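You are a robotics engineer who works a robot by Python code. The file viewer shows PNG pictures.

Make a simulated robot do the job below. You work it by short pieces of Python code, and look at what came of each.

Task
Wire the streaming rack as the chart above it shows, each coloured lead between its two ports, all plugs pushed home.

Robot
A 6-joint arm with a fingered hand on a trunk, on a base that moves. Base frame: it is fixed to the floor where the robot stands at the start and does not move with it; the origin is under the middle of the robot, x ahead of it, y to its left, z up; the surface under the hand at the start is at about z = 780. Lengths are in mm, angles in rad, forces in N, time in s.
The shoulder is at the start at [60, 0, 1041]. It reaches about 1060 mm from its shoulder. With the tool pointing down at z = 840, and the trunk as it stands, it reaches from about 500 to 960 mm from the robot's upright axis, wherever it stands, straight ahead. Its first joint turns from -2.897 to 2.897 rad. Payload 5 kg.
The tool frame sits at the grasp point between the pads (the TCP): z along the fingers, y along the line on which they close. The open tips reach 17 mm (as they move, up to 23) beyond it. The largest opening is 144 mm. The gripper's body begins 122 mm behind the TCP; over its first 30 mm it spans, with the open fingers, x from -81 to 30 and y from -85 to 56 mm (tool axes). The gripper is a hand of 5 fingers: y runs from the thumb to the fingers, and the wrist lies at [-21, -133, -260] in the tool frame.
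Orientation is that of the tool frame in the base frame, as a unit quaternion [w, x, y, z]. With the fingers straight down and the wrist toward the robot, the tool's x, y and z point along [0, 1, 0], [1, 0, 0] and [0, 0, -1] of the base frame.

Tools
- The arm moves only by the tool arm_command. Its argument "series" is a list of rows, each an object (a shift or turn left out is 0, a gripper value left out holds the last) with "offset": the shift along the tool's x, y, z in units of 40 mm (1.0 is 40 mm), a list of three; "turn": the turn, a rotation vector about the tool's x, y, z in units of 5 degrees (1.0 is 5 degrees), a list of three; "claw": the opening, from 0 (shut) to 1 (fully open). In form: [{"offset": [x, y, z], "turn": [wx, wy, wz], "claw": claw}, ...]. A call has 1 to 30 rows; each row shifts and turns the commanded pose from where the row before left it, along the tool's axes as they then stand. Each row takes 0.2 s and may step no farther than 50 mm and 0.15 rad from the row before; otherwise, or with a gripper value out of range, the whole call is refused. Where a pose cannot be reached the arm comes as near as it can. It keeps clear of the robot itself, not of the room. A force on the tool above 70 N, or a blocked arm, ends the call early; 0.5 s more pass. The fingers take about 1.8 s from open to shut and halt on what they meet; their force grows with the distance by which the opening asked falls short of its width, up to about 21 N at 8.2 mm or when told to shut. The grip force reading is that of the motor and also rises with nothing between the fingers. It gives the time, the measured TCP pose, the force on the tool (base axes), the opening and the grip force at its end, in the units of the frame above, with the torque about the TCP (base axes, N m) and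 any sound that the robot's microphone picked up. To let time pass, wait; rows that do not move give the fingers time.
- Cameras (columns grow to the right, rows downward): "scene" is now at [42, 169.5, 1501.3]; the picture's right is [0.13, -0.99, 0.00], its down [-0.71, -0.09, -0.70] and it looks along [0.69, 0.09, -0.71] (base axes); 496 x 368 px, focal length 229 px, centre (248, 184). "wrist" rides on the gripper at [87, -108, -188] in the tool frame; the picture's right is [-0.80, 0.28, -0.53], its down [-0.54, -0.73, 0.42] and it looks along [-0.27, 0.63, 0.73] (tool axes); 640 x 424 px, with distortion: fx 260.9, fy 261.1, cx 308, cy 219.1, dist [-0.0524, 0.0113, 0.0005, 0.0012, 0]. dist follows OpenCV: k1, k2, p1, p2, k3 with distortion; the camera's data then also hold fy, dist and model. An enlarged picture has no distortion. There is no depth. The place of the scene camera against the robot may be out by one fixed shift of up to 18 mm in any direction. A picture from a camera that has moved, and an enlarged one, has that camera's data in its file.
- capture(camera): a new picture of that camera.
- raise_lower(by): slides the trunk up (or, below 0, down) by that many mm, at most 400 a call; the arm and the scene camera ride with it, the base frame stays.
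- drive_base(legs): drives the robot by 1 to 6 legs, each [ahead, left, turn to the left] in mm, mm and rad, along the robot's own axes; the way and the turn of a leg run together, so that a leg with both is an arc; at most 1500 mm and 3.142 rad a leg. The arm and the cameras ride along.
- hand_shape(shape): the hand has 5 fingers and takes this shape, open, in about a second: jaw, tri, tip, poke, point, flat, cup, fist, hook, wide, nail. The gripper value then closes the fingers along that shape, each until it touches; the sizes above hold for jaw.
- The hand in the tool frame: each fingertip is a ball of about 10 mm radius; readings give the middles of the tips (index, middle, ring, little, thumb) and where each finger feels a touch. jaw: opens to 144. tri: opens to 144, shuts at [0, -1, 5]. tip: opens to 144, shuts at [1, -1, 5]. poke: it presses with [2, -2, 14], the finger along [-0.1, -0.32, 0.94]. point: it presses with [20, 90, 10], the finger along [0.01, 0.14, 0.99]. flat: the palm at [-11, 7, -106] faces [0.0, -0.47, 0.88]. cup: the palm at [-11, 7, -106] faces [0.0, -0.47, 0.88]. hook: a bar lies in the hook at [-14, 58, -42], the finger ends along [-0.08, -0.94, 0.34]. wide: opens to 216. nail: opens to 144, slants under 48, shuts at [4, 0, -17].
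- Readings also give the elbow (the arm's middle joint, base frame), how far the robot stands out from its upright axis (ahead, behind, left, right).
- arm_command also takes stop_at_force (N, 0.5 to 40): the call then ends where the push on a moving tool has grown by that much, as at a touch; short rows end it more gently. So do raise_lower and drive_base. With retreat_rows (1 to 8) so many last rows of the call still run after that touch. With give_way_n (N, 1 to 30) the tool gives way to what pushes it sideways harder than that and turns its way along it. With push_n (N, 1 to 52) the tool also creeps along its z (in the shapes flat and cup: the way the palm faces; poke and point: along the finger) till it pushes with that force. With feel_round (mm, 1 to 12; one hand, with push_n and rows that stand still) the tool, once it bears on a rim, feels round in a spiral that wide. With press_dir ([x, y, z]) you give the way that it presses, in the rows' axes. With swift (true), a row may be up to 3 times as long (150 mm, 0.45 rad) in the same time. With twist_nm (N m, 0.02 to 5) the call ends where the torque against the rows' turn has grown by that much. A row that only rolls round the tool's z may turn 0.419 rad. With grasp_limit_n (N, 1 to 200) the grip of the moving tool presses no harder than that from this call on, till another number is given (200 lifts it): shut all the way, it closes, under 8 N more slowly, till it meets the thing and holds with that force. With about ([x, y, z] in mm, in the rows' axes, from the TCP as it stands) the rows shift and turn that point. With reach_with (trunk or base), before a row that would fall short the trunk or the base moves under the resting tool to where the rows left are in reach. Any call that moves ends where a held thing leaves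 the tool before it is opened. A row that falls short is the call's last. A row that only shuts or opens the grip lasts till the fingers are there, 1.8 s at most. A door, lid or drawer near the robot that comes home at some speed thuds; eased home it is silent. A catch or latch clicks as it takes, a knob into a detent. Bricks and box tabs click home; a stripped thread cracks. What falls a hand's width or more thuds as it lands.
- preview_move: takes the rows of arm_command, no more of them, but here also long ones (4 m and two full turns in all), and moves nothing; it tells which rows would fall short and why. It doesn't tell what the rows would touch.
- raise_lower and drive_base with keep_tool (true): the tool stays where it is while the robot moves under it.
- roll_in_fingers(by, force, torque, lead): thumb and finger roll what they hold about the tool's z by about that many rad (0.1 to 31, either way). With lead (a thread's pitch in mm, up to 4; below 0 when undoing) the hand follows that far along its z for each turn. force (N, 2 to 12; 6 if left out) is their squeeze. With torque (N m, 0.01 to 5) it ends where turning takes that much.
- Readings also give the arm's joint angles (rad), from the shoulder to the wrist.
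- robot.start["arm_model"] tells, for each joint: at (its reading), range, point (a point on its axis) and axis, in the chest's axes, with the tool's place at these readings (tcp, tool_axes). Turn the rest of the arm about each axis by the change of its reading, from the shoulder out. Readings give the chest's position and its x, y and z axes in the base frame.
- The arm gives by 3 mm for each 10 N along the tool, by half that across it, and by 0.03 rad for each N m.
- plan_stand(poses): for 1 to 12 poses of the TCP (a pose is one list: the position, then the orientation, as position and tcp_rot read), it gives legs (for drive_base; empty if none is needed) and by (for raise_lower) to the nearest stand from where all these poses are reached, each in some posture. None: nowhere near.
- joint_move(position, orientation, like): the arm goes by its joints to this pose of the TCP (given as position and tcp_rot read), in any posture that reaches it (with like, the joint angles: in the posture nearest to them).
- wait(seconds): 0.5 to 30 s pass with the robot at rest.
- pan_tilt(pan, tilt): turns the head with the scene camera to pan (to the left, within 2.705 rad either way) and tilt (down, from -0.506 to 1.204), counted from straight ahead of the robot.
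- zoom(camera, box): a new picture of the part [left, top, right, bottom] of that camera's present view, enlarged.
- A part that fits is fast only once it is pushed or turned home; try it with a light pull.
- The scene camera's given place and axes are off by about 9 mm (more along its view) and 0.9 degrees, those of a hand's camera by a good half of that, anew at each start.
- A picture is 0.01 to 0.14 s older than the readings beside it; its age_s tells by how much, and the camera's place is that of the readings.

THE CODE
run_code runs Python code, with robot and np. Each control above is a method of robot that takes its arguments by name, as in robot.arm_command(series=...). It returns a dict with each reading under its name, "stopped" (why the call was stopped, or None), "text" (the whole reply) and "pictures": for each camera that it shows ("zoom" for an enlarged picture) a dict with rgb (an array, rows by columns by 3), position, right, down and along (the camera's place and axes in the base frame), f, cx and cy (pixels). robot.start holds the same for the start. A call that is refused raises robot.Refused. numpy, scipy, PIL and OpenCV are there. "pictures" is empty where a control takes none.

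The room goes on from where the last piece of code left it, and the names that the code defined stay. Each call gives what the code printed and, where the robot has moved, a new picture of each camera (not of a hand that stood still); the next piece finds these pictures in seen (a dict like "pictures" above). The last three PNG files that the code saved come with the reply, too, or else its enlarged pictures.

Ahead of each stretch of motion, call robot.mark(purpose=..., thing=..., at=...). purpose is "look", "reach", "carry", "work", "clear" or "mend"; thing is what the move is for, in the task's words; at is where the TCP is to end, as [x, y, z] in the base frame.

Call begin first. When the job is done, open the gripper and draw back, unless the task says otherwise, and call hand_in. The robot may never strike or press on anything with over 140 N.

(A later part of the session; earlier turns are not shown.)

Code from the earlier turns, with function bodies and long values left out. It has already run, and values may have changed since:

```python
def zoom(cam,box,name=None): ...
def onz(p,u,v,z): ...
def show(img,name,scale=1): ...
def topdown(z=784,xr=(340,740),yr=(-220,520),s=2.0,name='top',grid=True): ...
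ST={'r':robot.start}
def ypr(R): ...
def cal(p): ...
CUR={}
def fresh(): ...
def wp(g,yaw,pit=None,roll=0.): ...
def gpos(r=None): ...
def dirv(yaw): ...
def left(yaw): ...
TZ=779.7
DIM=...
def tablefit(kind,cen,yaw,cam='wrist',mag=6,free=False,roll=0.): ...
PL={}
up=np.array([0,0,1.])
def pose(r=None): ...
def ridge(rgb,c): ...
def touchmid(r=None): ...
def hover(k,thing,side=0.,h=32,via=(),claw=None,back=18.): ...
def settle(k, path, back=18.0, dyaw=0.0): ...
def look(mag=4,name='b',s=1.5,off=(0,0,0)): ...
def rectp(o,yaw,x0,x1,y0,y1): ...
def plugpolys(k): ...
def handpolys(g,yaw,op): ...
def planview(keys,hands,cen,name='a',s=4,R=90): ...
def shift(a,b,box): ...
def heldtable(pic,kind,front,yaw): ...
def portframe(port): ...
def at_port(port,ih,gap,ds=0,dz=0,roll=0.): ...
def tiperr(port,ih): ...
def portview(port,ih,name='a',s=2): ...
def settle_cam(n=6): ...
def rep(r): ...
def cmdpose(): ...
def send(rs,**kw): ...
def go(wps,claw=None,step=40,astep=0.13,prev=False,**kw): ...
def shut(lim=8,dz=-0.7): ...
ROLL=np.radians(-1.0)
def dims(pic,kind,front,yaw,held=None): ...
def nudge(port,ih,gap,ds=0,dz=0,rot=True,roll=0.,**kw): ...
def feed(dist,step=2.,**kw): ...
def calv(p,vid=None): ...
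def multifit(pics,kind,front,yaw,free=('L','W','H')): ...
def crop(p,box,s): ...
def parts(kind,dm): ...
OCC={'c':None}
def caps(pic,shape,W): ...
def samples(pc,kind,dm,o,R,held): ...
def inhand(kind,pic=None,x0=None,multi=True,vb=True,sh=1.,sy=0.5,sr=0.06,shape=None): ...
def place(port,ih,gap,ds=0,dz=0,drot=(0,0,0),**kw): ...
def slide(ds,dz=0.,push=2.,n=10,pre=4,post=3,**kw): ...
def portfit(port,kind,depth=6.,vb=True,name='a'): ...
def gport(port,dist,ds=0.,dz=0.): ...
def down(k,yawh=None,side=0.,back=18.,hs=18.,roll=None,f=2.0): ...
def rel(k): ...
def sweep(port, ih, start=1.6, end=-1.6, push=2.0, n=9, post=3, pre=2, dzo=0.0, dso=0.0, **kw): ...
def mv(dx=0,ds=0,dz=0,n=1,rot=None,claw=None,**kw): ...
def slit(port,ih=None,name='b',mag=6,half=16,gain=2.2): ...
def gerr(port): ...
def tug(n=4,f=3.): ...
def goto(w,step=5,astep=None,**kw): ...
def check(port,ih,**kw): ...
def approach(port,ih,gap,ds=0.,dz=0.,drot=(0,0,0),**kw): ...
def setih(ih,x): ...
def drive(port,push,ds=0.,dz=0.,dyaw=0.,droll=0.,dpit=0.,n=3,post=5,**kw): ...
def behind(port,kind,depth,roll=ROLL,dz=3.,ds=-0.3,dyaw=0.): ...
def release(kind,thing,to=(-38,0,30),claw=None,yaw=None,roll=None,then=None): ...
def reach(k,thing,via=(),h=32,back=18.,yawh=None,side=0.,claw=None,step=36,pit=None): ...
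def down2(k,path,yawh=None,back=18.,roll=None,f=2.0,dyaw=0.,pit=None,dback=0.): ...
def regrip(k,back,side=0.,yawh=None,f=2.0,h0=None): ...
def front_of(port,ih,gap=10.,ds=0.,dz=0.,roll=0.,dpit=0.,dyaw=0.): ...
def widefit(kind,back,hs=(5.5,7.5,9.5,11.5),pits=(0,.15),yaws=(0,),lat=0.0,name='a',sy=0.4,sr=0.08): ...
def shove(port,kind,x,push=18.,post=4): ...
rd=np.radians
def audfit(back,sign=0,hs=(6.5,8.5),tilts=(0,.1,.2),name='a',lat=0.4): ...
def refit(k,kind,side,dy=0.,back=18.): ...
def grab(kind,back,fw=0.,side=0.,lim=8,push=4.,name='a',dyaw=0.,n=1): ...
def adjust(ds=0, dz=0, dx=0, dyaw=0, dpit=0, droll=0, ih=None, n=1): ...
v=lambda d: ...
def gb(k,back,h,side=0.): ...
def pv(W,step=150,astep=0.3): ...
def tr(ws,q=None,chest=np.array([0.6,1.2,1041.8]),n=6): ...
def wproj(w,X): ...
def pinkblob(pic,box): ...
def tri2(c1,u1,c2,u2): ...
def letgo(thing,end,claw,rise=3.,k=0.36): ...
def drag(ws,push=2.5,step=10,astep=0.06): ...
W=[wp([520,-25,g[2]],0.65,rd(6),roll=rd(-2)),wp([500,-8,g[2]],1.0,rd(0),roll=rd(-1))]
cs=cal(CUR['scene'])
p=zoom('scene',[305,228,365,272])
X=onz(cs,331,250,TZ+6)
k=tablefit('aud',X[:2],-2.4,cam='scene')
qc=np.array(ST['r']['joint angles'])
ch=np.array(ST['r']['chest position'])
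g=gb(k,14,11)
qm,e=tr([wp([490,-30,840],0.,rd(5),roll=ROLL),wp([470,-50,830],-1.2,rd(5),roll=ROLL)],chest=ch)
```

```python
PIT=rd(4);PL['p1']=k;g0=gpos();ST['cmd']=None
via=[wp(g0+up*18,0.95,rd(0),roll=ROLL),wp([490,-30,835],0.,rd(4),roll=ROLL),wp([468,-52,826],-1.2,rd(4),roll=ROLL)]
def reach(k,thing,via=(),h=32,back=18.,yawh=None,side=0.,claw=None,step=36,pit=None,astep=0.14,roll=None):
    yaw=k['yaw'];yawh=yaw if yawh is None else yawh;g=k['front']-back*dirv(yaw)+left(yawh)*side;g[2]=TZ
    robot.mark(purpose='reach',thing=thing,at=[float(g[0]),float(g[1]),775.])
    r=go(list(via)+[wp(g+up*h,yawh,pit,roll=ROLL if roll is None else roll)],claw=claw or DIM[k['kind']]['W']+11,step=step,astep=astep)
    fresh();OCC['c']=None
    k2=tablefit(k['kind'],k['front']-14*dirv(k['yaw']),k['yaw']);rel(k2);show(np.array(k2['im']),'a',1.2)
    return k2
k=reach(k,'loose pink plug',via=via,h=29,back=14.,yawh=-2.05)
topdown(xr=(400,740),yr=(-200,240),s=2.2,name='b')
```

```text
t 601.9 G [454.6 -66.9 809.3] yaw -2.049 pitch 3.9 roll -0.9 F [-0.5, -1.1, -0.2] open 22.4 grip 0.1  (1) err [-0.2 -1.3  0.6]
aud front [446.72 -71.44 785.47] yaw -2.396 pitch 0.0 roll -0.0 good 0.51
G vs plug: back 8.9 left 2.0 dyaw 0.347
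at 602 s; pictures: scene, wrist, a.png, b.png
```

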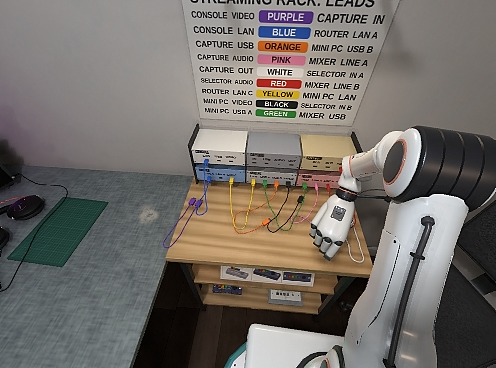

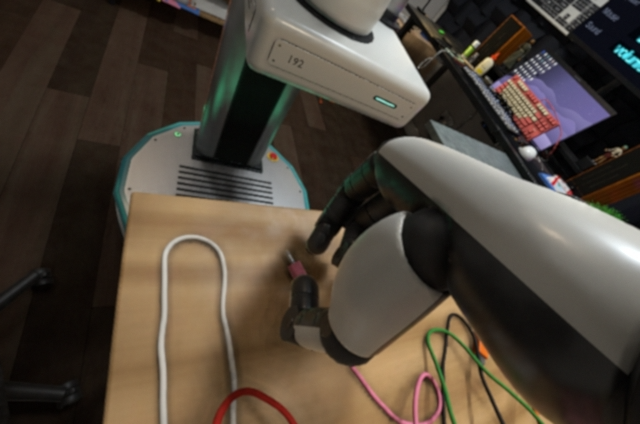

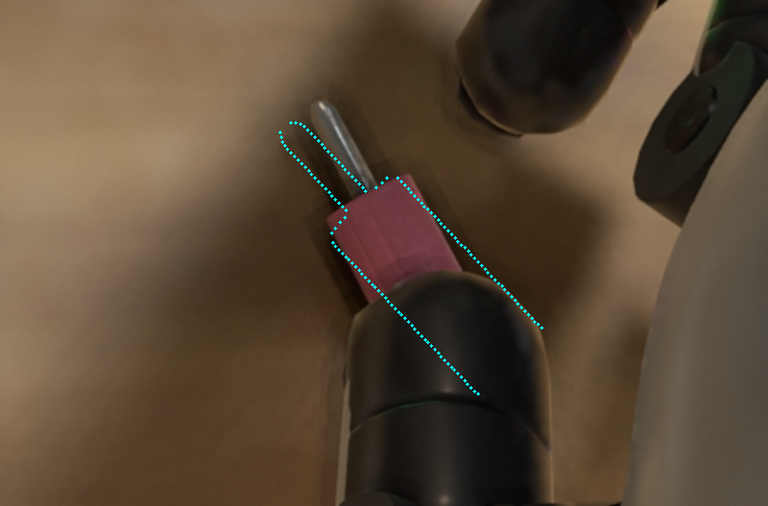

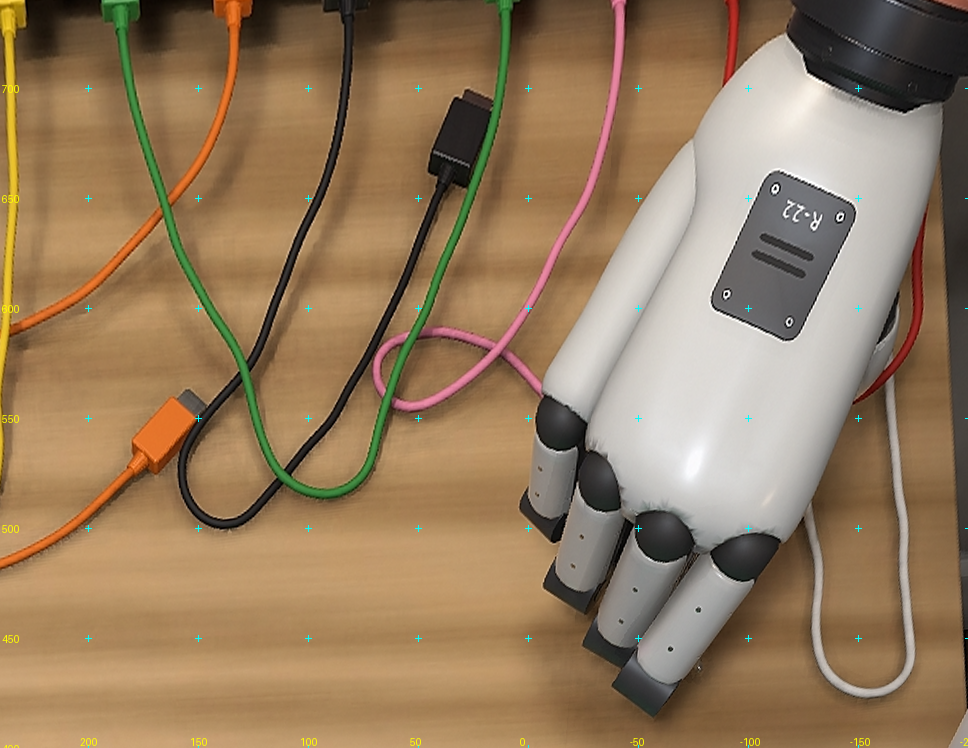

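```python
k=tablefit('aud',(458.5,-63.5),-2.62);rel(k);show(np.array(k['im']),'a',1.2)
qc=np.array(ST['r']['joint angles']);ch=np.array(ST['r']['chest position']);g=gb(k,14,11)
for yh,pt,ro in((-2.35,0,-2),(-2.45,0,-3),(-2.5,-5,-3),(-2.6,-8,-3)):
    print('norm',yh,pt,ro,tr([wp(g,yh,rd(pt),roll=rd(ro))],chest=ch))
```

```text
aud front [445.18 -70.23 785.47] yaw -2.682 pitch -0.2 roll -0.0 good 0.69
G vs plug: back 9.9 left 1.2 dyaw 0.633
norm -2.35 0 -2 (array([ 0.28,  0.61,  0.  ,  1.81, -0.17,  1.62,  2.99]), np.float64(1.2986640483026043e-09))
norm -2.45 0 -3 (array([ 0.32,  0.61,  0.  ,  1.81, -0.12,  1.63,  3.  ]), np.float64(7.138595728719209))
norm -2.5 -5 -3 (array([ 0.35,  0.57,  0.  ,  1.87, -0.02,  1.56,  2.98]), np.float64(2.5175638641769295e-10))
norm -2.6 -8 -3 (array([0.4 , 0.54, 0.  , 1.92, 0.08, 1.49, 2.99]), np.float64(1.382932865731619e-10))
at 602 s; pictures: a.png
```

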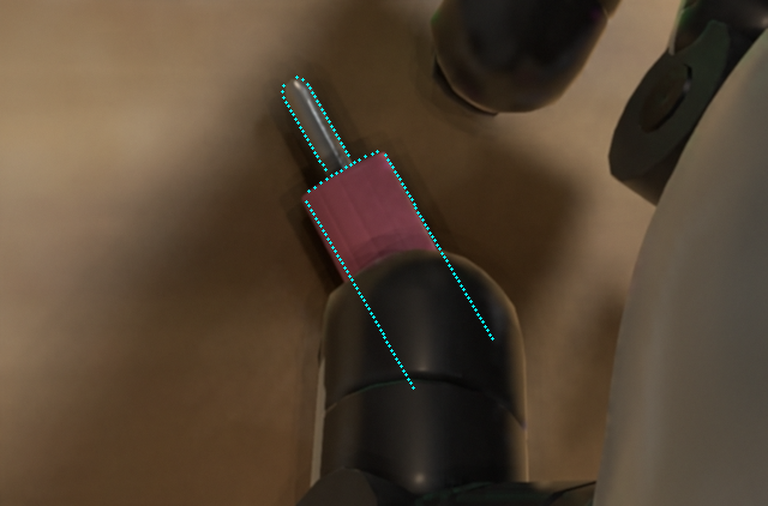

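```python
PIT=rd(-5)
r=down2(k,[(0,23),(0,18)],yawh=-2.47,back=14.,pit=PIT,roll=rd(-2.5))
k=refit(k,'aud',0.,dy=-0.2,back=14);d=gpos()-k['front']
if gpos()[2]-TZ<12.5: ih=grab('aud',14,fw=0.,side=float(-d@left(k['yaw'])),lim=10,push=3)
```

```text
t 605.0 G [458.3 -64.7 790.5] yaw -2.467 pitch -5.1 roll -2.4 F [0.5, -0.3, 1.4] open 22.8 grip 0.1 STOP (1) err 
   > touch: [[9.5, 16.7, -4.3], -, -, -, -]
   > stopped in row 13: the force on the tool changed by as much as was asked
height 10.8
aud front [446.34 -71.86 785.49] yaw -2.691 pitch 0.0 roll -0.0 good 0.81
G vs plug: back 13.9 left -1.3 dyaw 0.224
t 607.1 G [458.8 -66.2 790.8] yaw -2.469 pitch -5.2 roll -2.4 F [0.7, 1.2, 2.2] open 6.3 grip 10.2  (1) err 
   > mean force: [-0.05, 0.37, 1.72]
   > touch: [[7.6, 3.8, -14.2], -, -, -, [1.6, -7.3, -13.6]]
height 11.1 [5.1, 10.9, -17.0] [2.9, -15.1, -18.4]
inhand [-13.75   0.05   5.25] deg [-2.    0.74  0.97] good 0.90
at 607 s; pictures: scene, wrist, a.png
```

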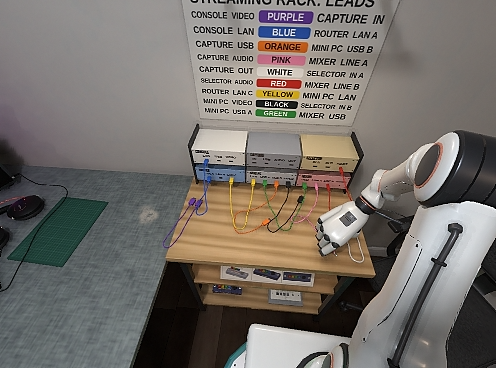

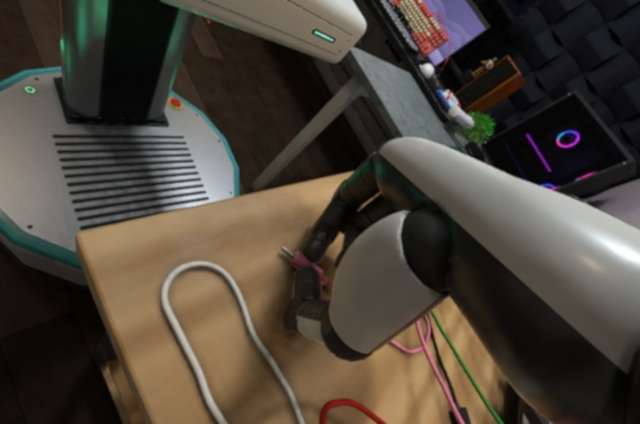

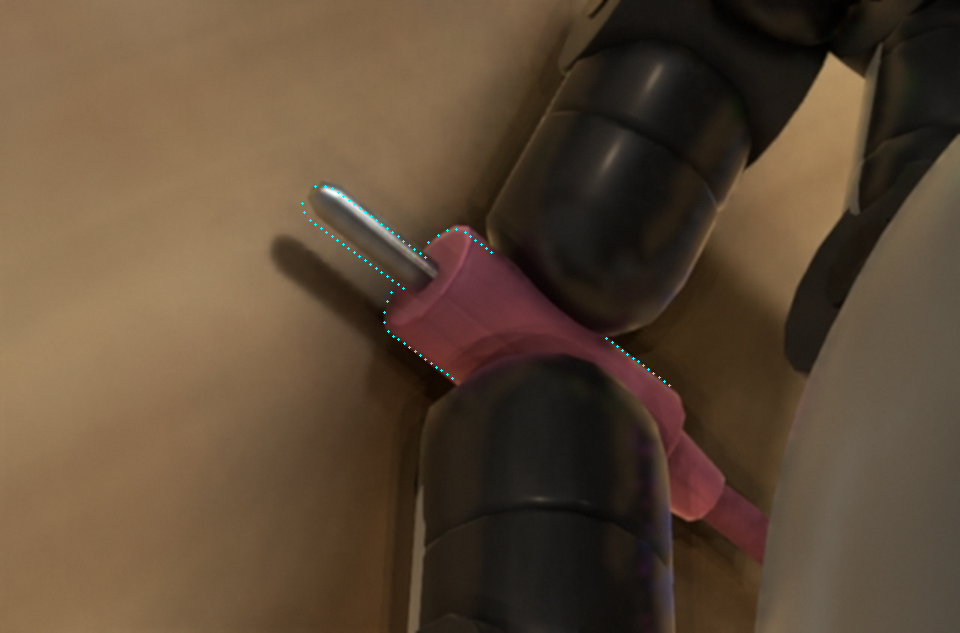

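```python
robot.mark(purpose='carry',thing='loose pink plug: open the curl and lay the lead straight',at=[485.,-75.,776.])
g=gpos();ST['cmd']=None
r=go([wp(g+[-3,-3,16],-2.45,roll=rd(-2))],step=8,grasp_limit_n=11)
r=go([wp([425,-115,812],-2.4,roll=rd(-2))],step=9,stop_at_force=2.5)
fresh();topdown(xr=(370,740),yr=(-200,140),s=2.6,name='a')
```

```text
t 608.4 G [455.3 -69.  805.8] yaw -2.446 pitch -5.1 roll -2.1 F [-0.2, -0.2, -1.2] open 4.8 grip 10.8  (1) err [-0.5  0.2 -1. ]
   > touch: [[6.1, 4.5, -14.1], -, -, -, [2.1, -7.1, -11.9]]
t 611.3 G [ 424.1 -113.7  811.9] yaw -2.398 pitch -4.7 roll -2.2 F [0.3, -0.6, 0.3] open 4.5 grip 11.4  (1) err [-1.   1.3 -0.1]
   > touch: [[4.8, 3.5, -13.5], -, -, -, [2.3, -6.3, -13.2]]
at 611 s; pictures: scene, wrist, a.png
```

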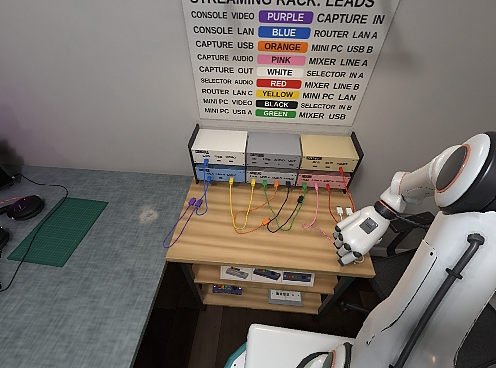

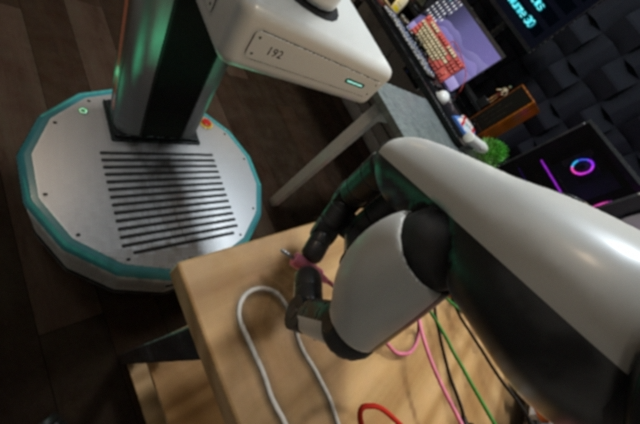

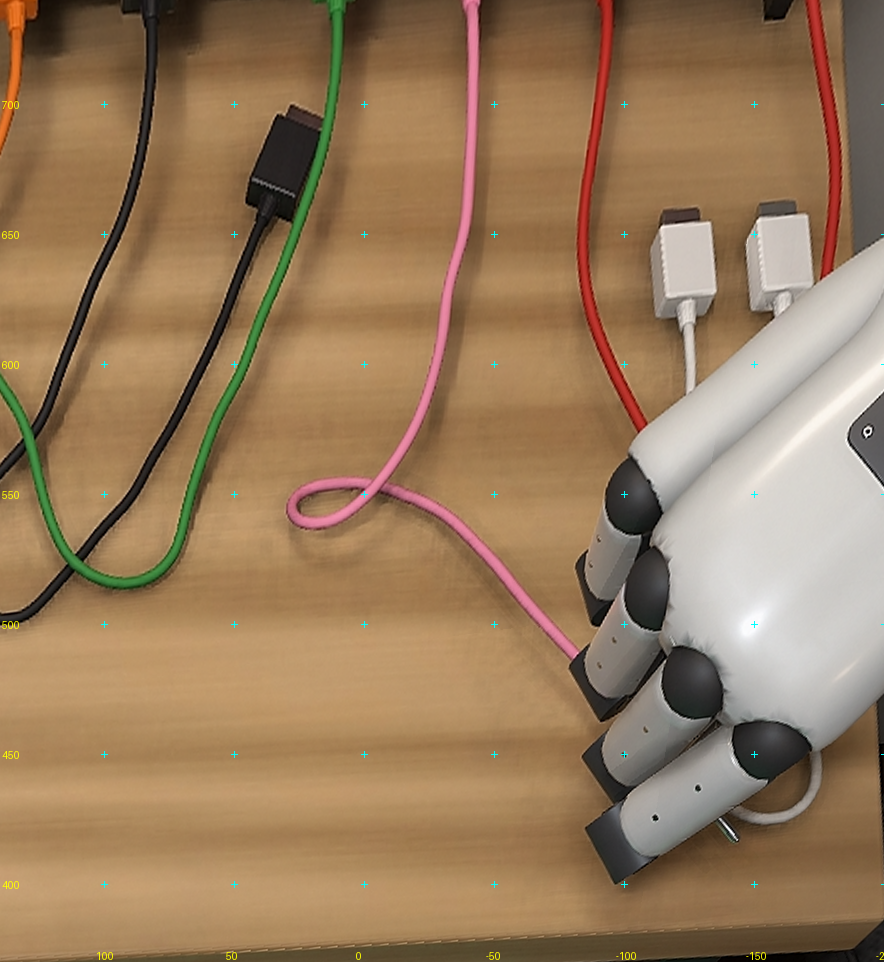

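```python
r=go([wp([382,-118,812],-2.45,roll=rd(-2))],step=8,stop_at_force=2.0)
fresh();topdown(xr=(340,740),yr=(-200,140),s=2.4,name='a')
```

```text
t 614.2 G [ 382.5 -118.8  811.9] yaw -2.448 pitch -4.9 roll -2.0 F [0.5, 0.8, -0.6] open 4.5 grip 10.9  (1) err [ 0.5 -0.8 -0.1]
   > touch: [[5.2, 3.8, -12.4], -, -, -, [2.1, -6.7, -12.5]]
at 614 s; pictures: scene, wrist, a.png
```

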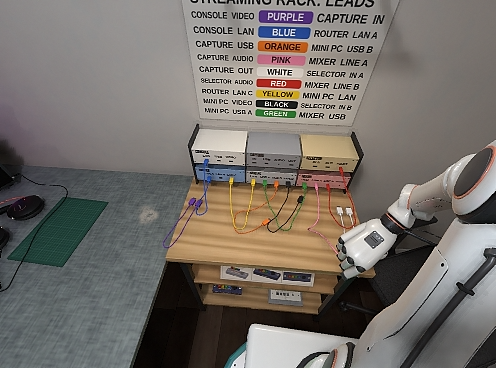

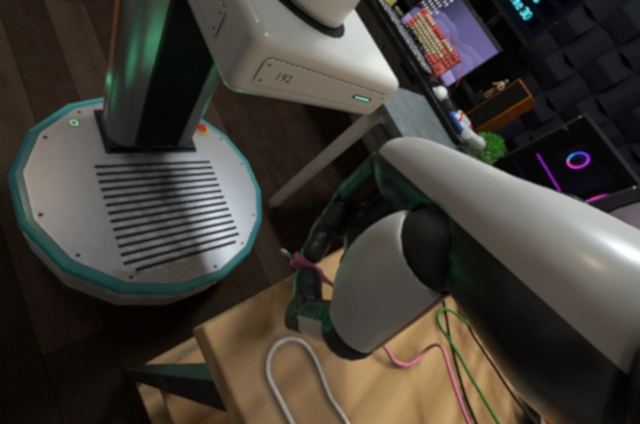

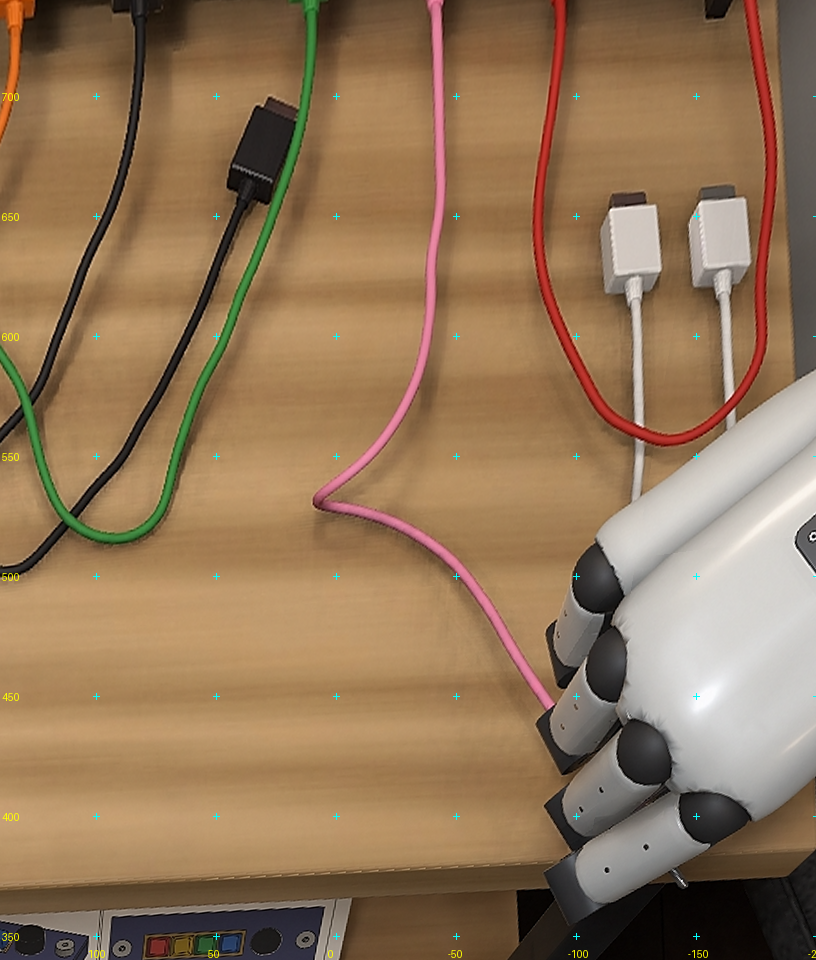

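```python
r=go([wp([352,-112,814],-2.45,roll=rd(-2))],step=8,stop_at_force=1.8)
fresh();topdown(xr=(320,740),yr=(-200,140),s=2.0,name='a')
r=go([wp([385,-105,825],-1.8,roll=rd(-2)),wp([440,-85,822],-1.1,roll=ROLL),wp([482,-68,808],-0.6,roll=ROLL)],step=16,astep=0.13)
fresh();topdown(xr=(340,740),yr=(-200,140),s=2.4,name='b')
```

```text
t 616.1 G [ 352.5 -112.2  813.3] yaw -2.448 pitch -5.0 roll -2.0 F [0.1, 0.9, -0.2] open 3.7 grip 10.8  (1) err [ 0.5 -0.2 -0.7]
   > touch: [[3.7, 3.6, -11.0], -, -, -, [2.1, -6.6, -10.9]]
t 620.2 G [482.1 -69.  808.9] yaw -0.601 pitch -4.9 roll -1.0 F [0.3, -0.5, 0.1] open 3.6 grip 10.7  (1) err [ 0.1 -1.   0.9]
   > touch: [[2.8, 4.0, -11.8], -, -, -, [2.2, -6.4, -11.3]]
at 620 s; pictures: scene, wrist, a.png, b.png
```

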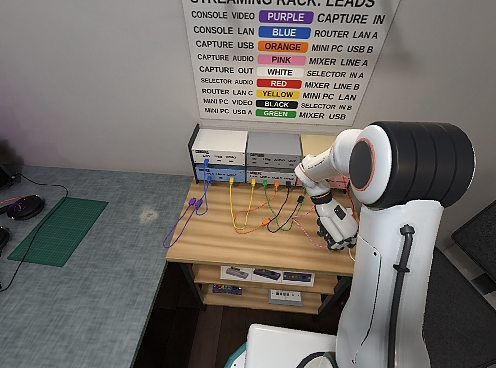

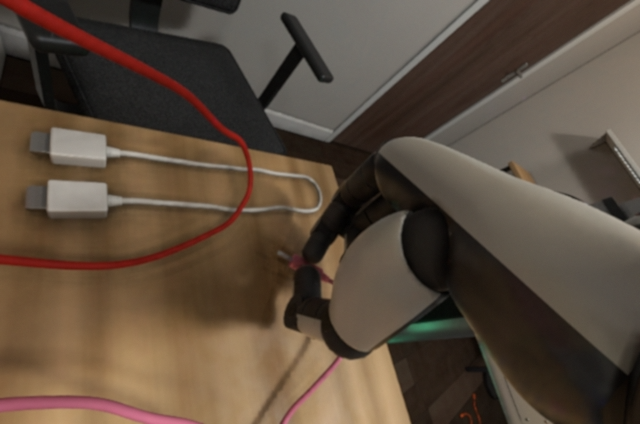

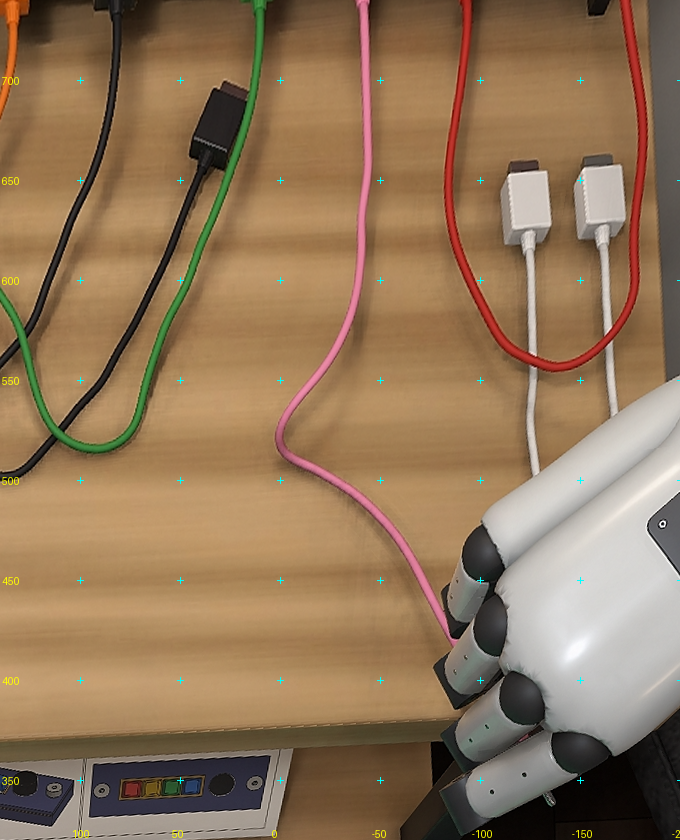

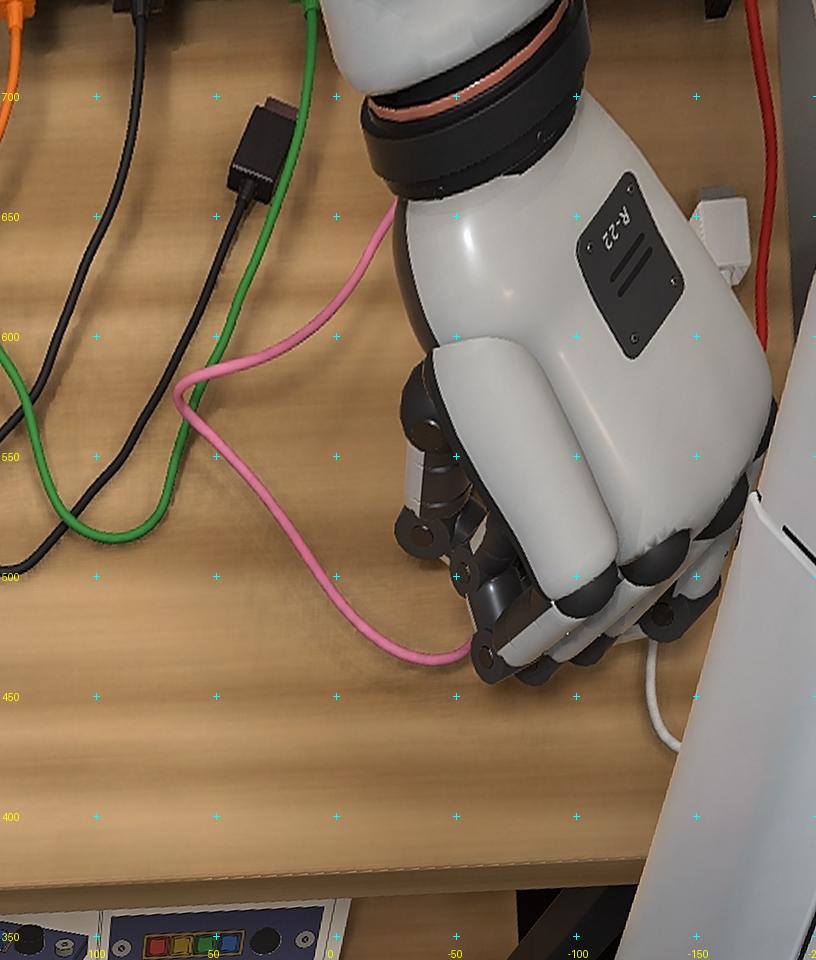

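```python
r=go([wp([440,-66,806],-0.2,roll=ROLL),wp([432,-66,799],-0.45,roll=ROLL)],step=14,astep=0.13)
r=go([wp([432,-66,TZ+12.5],-0.5,roll=ROLL)],step=4,stop_at_force=1.5);print('height',gpos()[2]-TZ)
fresh();topdown(xr=(340,740),yr=(-200,140),s=2.4,name='a')
```

```text
t 622.1 G [431.8 -66.9 799. ] yaw -0.451 pitch -4.8 roll -1.0 F [0.4, -1.2, -0.5] open 3.7 grip 11.2  (1) err [-0.2 -0.9 -0. ]
   > touch: [[2.8, 3.4, -11.8], -, -, -, [1.7, -5.6, -10.7]]
t 623.3 G [431.9 -65.5 795.2] yaw -0.479 pitch -4.8 roll -1.3 F [0.2, 0.2, 0.2] open 3.8 grip 10.5 STOP (1) err 
   > touch: [[3.0, 3.8, -11.4], -, -, -, [1.1, -5.7, -11.2]]
   > stopped in row 3: the force on the tool changed by as much as was asked
height 15.52559114162898
at 623 s; pictures: scene, wrist, a.png
```

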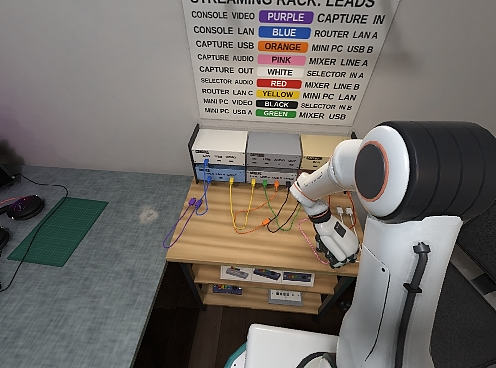

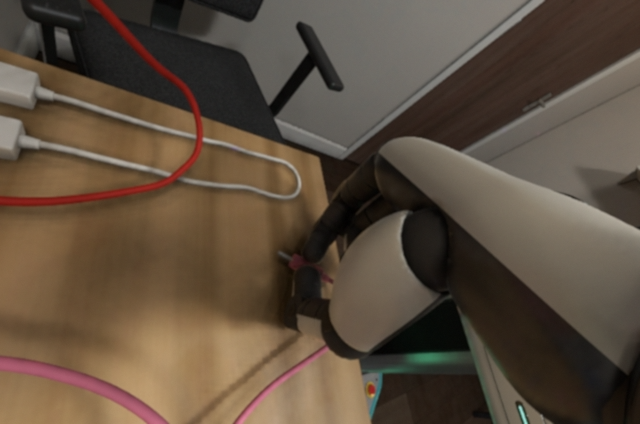

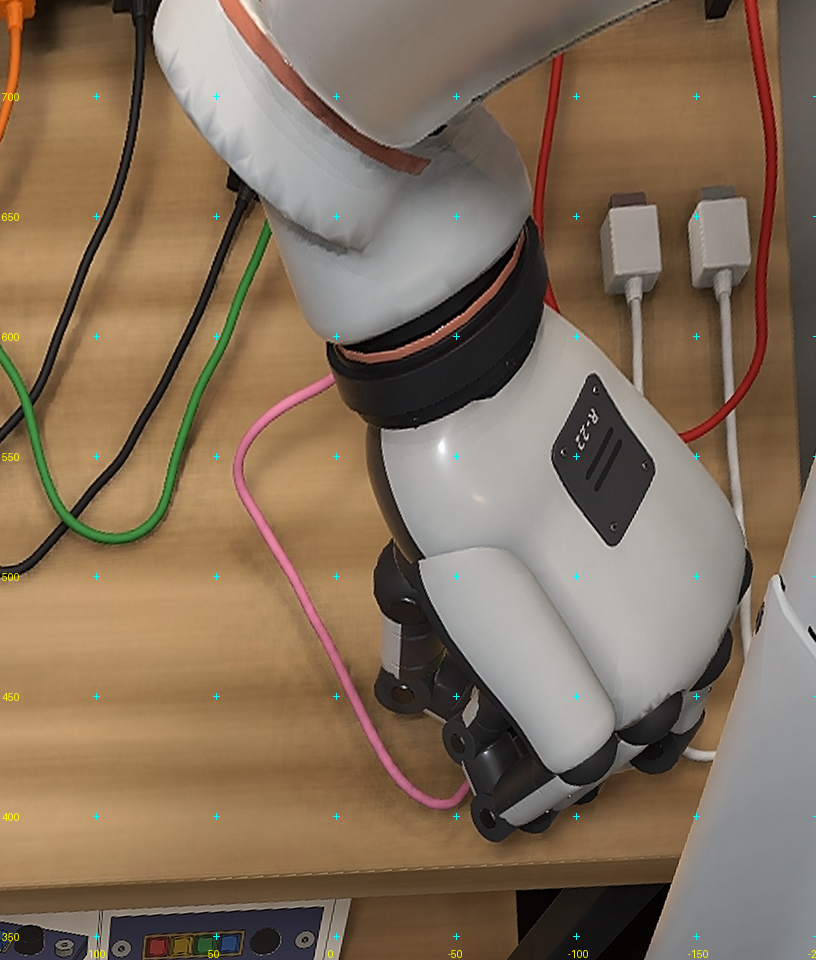

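```python
robot.mark(purpose='clear',thing='loose pink plug',at=[440.,-50.,815.])
ST['cmd']=None;R=pose()[1]
r=send([{'offset':[float(a) for a in -R.T@up*2.0/40],'claw':13/144},{'claw':14/144},{'claw':14/144},{'claw':14/144}],grasp_limit_n=11)
fresh();topdown(xr=(340,740),yr=(-200,140),s=2.4,name='a');look(4,'b',1.4)
```

```text
t 624.7 G [431.9 -67.  792.3] yaw -0.486 pitch -4.9 roll -1.1 F [0.5, 0.8, 0.1] open 13.3 grip 0.0  (1) err [-0.  -1.4 -0.9]
   > mean force: [-0.17, -0.02, 0.18]
   > touch: [-, -, -, -, [-1.6, -11.3, -9.4]]
at 626 s; pictures: scene, wrist, a.png, b.png
```

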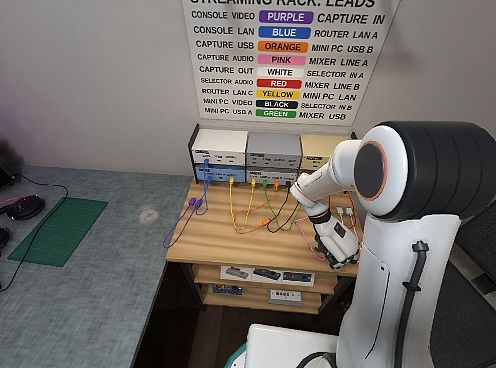

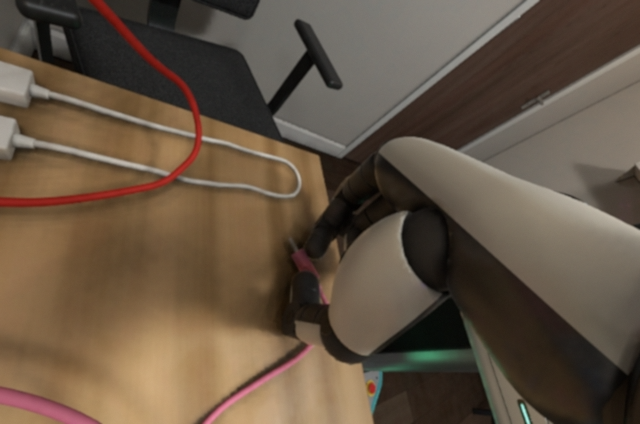

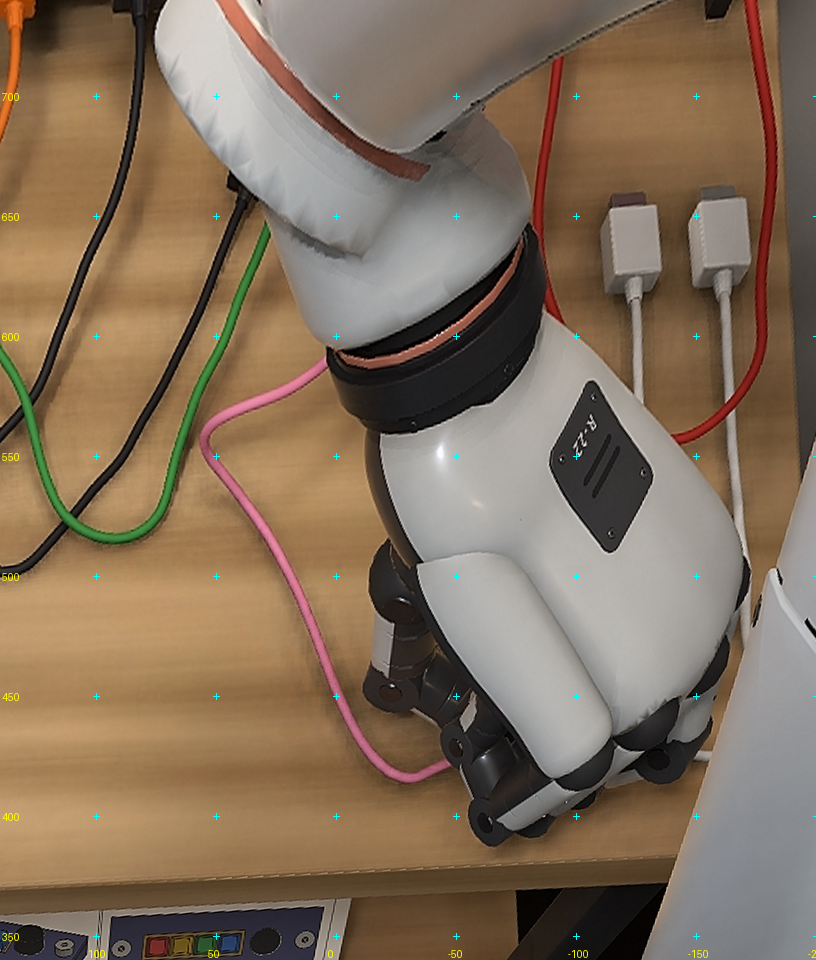

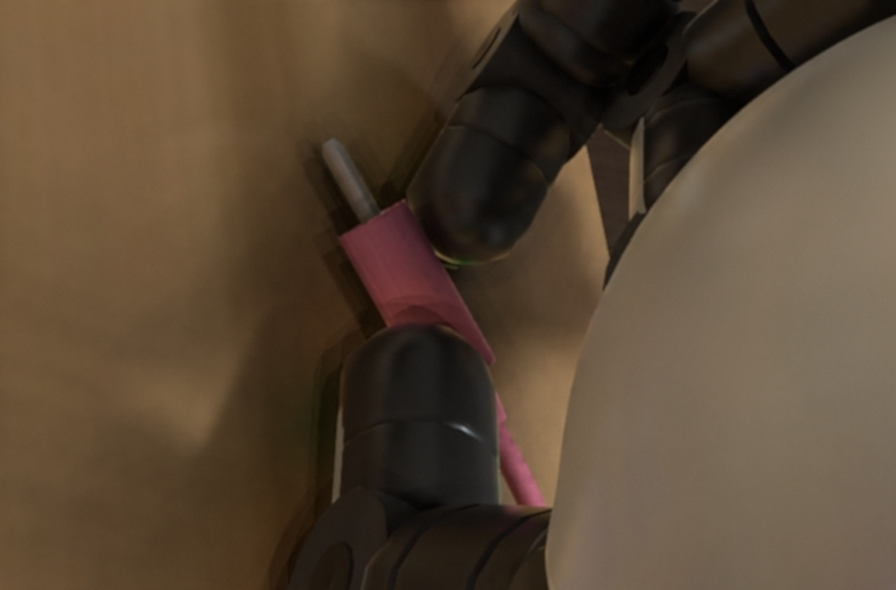

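```python
g0=gpos();PIT=rd(10)
r=send([{'claw':20/144}])
robot.mark(purpose='reach',thing='black lead, to slide its loose plug out from under the green cord',at=[519.,126.,777.])
r=go([wp(g0+[0,0,22],-0.55,rd(-3),roll=ROLL),wp([455,20,850],-0.8,rd(6),roll=rd(1)),wp([512,120,828],-0.96,PIT,roll=rd(4))],step=28,astep=0.12,claw=None)
fresh();c=cal(CUR['wrist']);topdown(xr=(370,740),yr=(-200,240),s=2.2,name='a')
p=zoom('wrist',[200,180,400,330]);show(p['rgb'],'b',1.5)
```

```text
t 626.6 G [431.9 -67.  792.3] yaw -0.486 pitch -4.9 roll -1.1 F [0.2, -0.3, 0.1] open 21.5 grip 0.0  (1) err [-0.  -1.4 -0.9]
   > mean force: [0.28, -0.04, -0.09]
t 629.4 G [511.7 121.2 823.6] yaw -0.968 pitch 9.7 roll 4.0 F [-0.1, -0.1, -0.4] open 21.8 grip 0.2  (1) err [-0.4  1.2 -4.4]
at 629 s; pictures: scene, wrist, a.png, b.png
```

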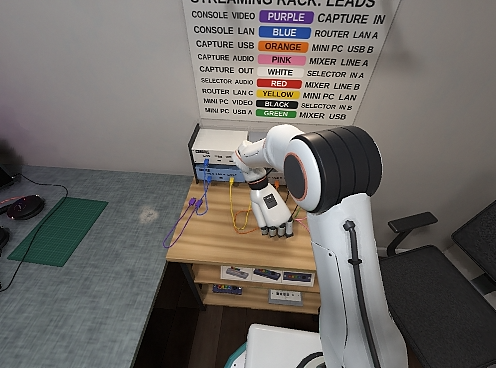

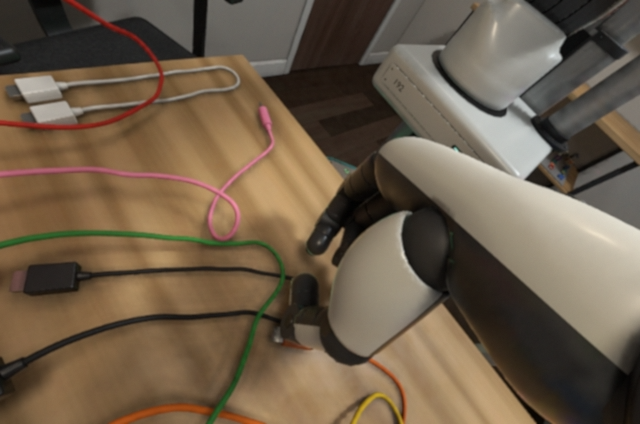

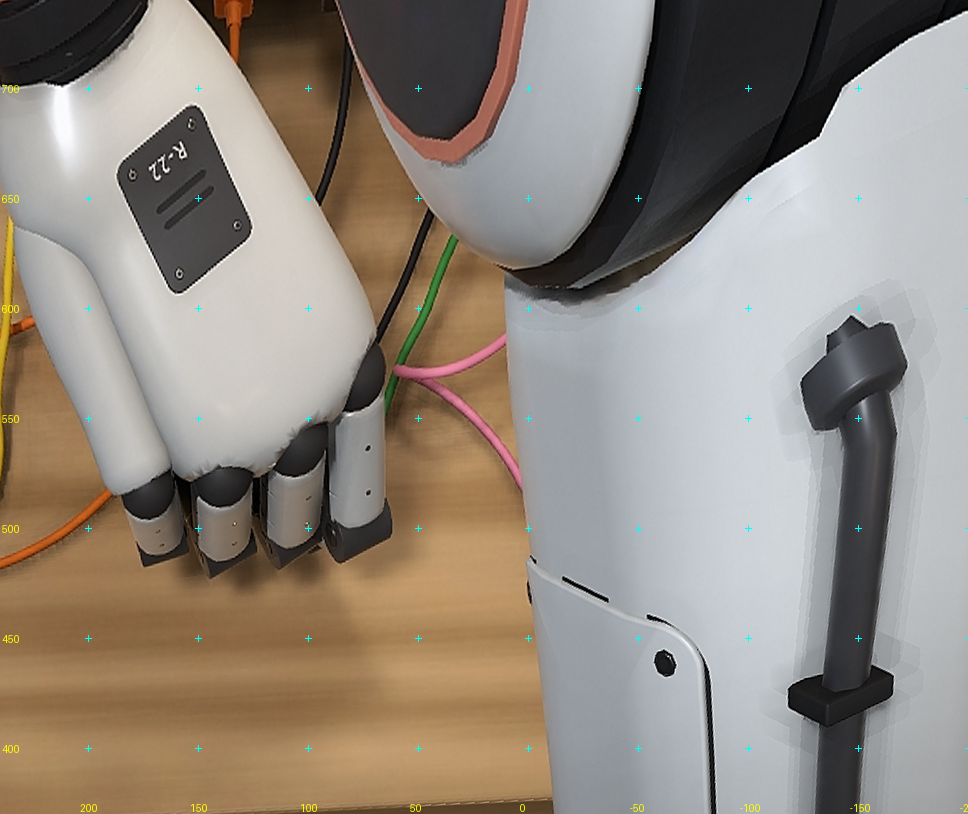

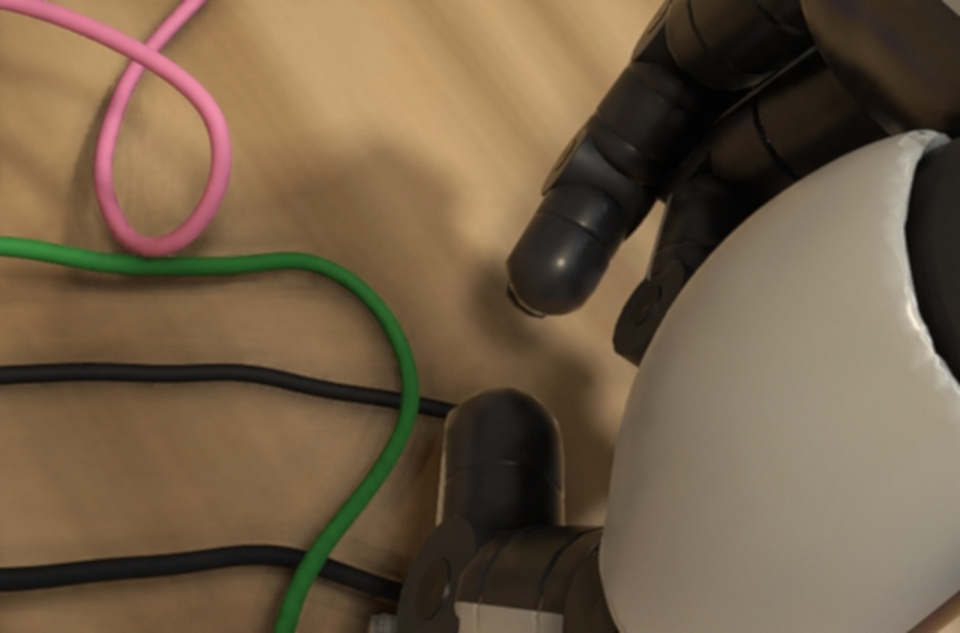

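```python
P=[onz(c,*uv,TZ+2.3) for uv in[(250,270),(275,274.5),(292,278)]];print(np.round(P,1));print('p1',onz(c,265,117,TZ+6),onz(c,263,108,TZ+6),onz(c,269,128,TZ+6))
d=P[2]-P[1];d/=np.linalg.norm(d);S=P[2]+d*7;print(S,np.arctan2(-d[1],-d[0]))
g=S+left(-0.9)*10.0;g[2]=TZ
r=go([wp(g+up*22,-0.9,PIT,roll=rd(4))],step=12,claw=0.001)
r=go([wp(g+up*9,-0.9,PIT,roll=rd(4))],step=3,stop_at_force=1.5);print('height',gpos()[2]-TZ)
fresh();look(3,'a',1.5)
```

```text
[[544.7  93.4 782. ]
 [526.6 108.4 782. ]
 [514.  119.5 782. ]]
p1 [429.87 -69.61 785.7 ] [423.83 -84.71 785.7 ] [434.91 -51.5  785.7 ]
[508.7  124.14 782.  ] -0.7206826855858091
t 630.6 G [514.8 130.1 800.8] yaw -0.907 pitch 9.4 roll 4.0 F [0.2, -0.3, -0.6] open 0.0 grip 0.1  (1) err [-1.8 -0.2 -0.9]
t 632.2 G [517.4 131.  794.1] yaw -0.907 pitch 9.3 roll 3.9 F [0.4, 0.4, 1.6] open 0.0 grip 11.2 STOP (1) err 
   > stopped in row 6: the force on the tool changed by as much as was asked
height 14.387293732389253
at 632 s; pictures: scene, wrist, a.png
```

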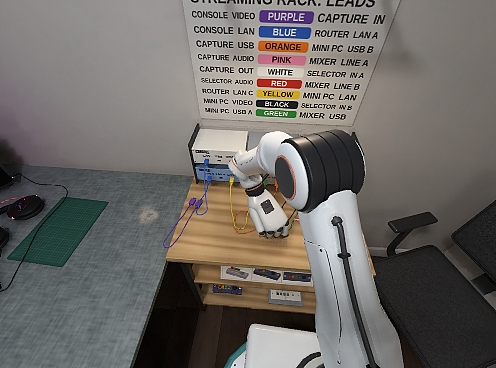

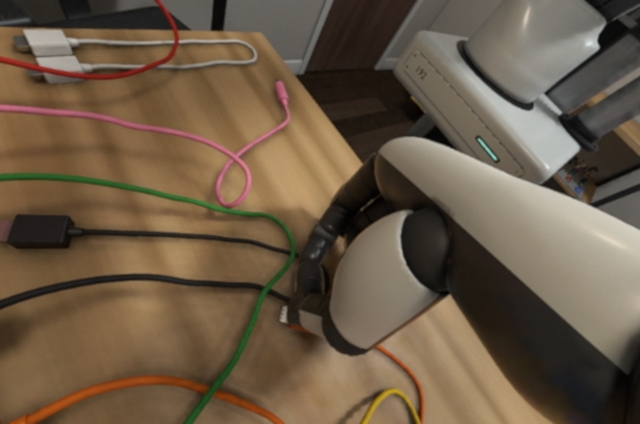

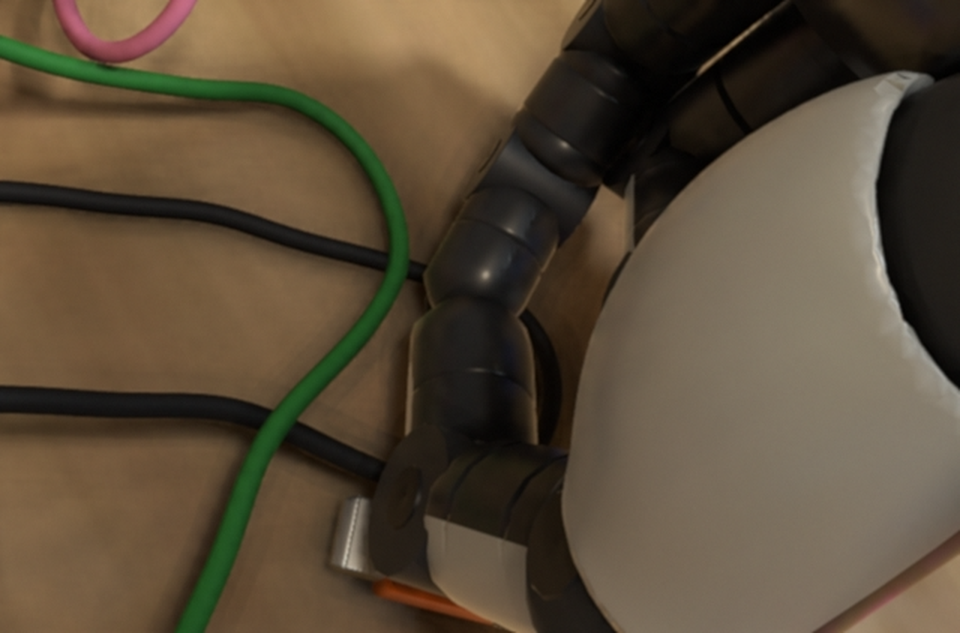

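```python
import inspect
print(gpos(), ypr(pose()[1]) if True else None)
```

```text
[517.43 130.96 794.09] (np.float64(-0.9074092769646147), np.float64(0.16315780799945145), np.float64(0.06862639151492497))
at 632 s; pictures: none, as the robot has not moved
```

```python
fresh()
topdown(xr=(380,740),yr=(-200,300),s=2.2,name='a')
show(CUR['wrist']['rgb'],'b',1.6)
```

```text
(z=784, xr=(340, 740), yr=(-220, 520), s=2.0, name='top', grid=True)
at 632 s; pictures: a.png, b.png
```

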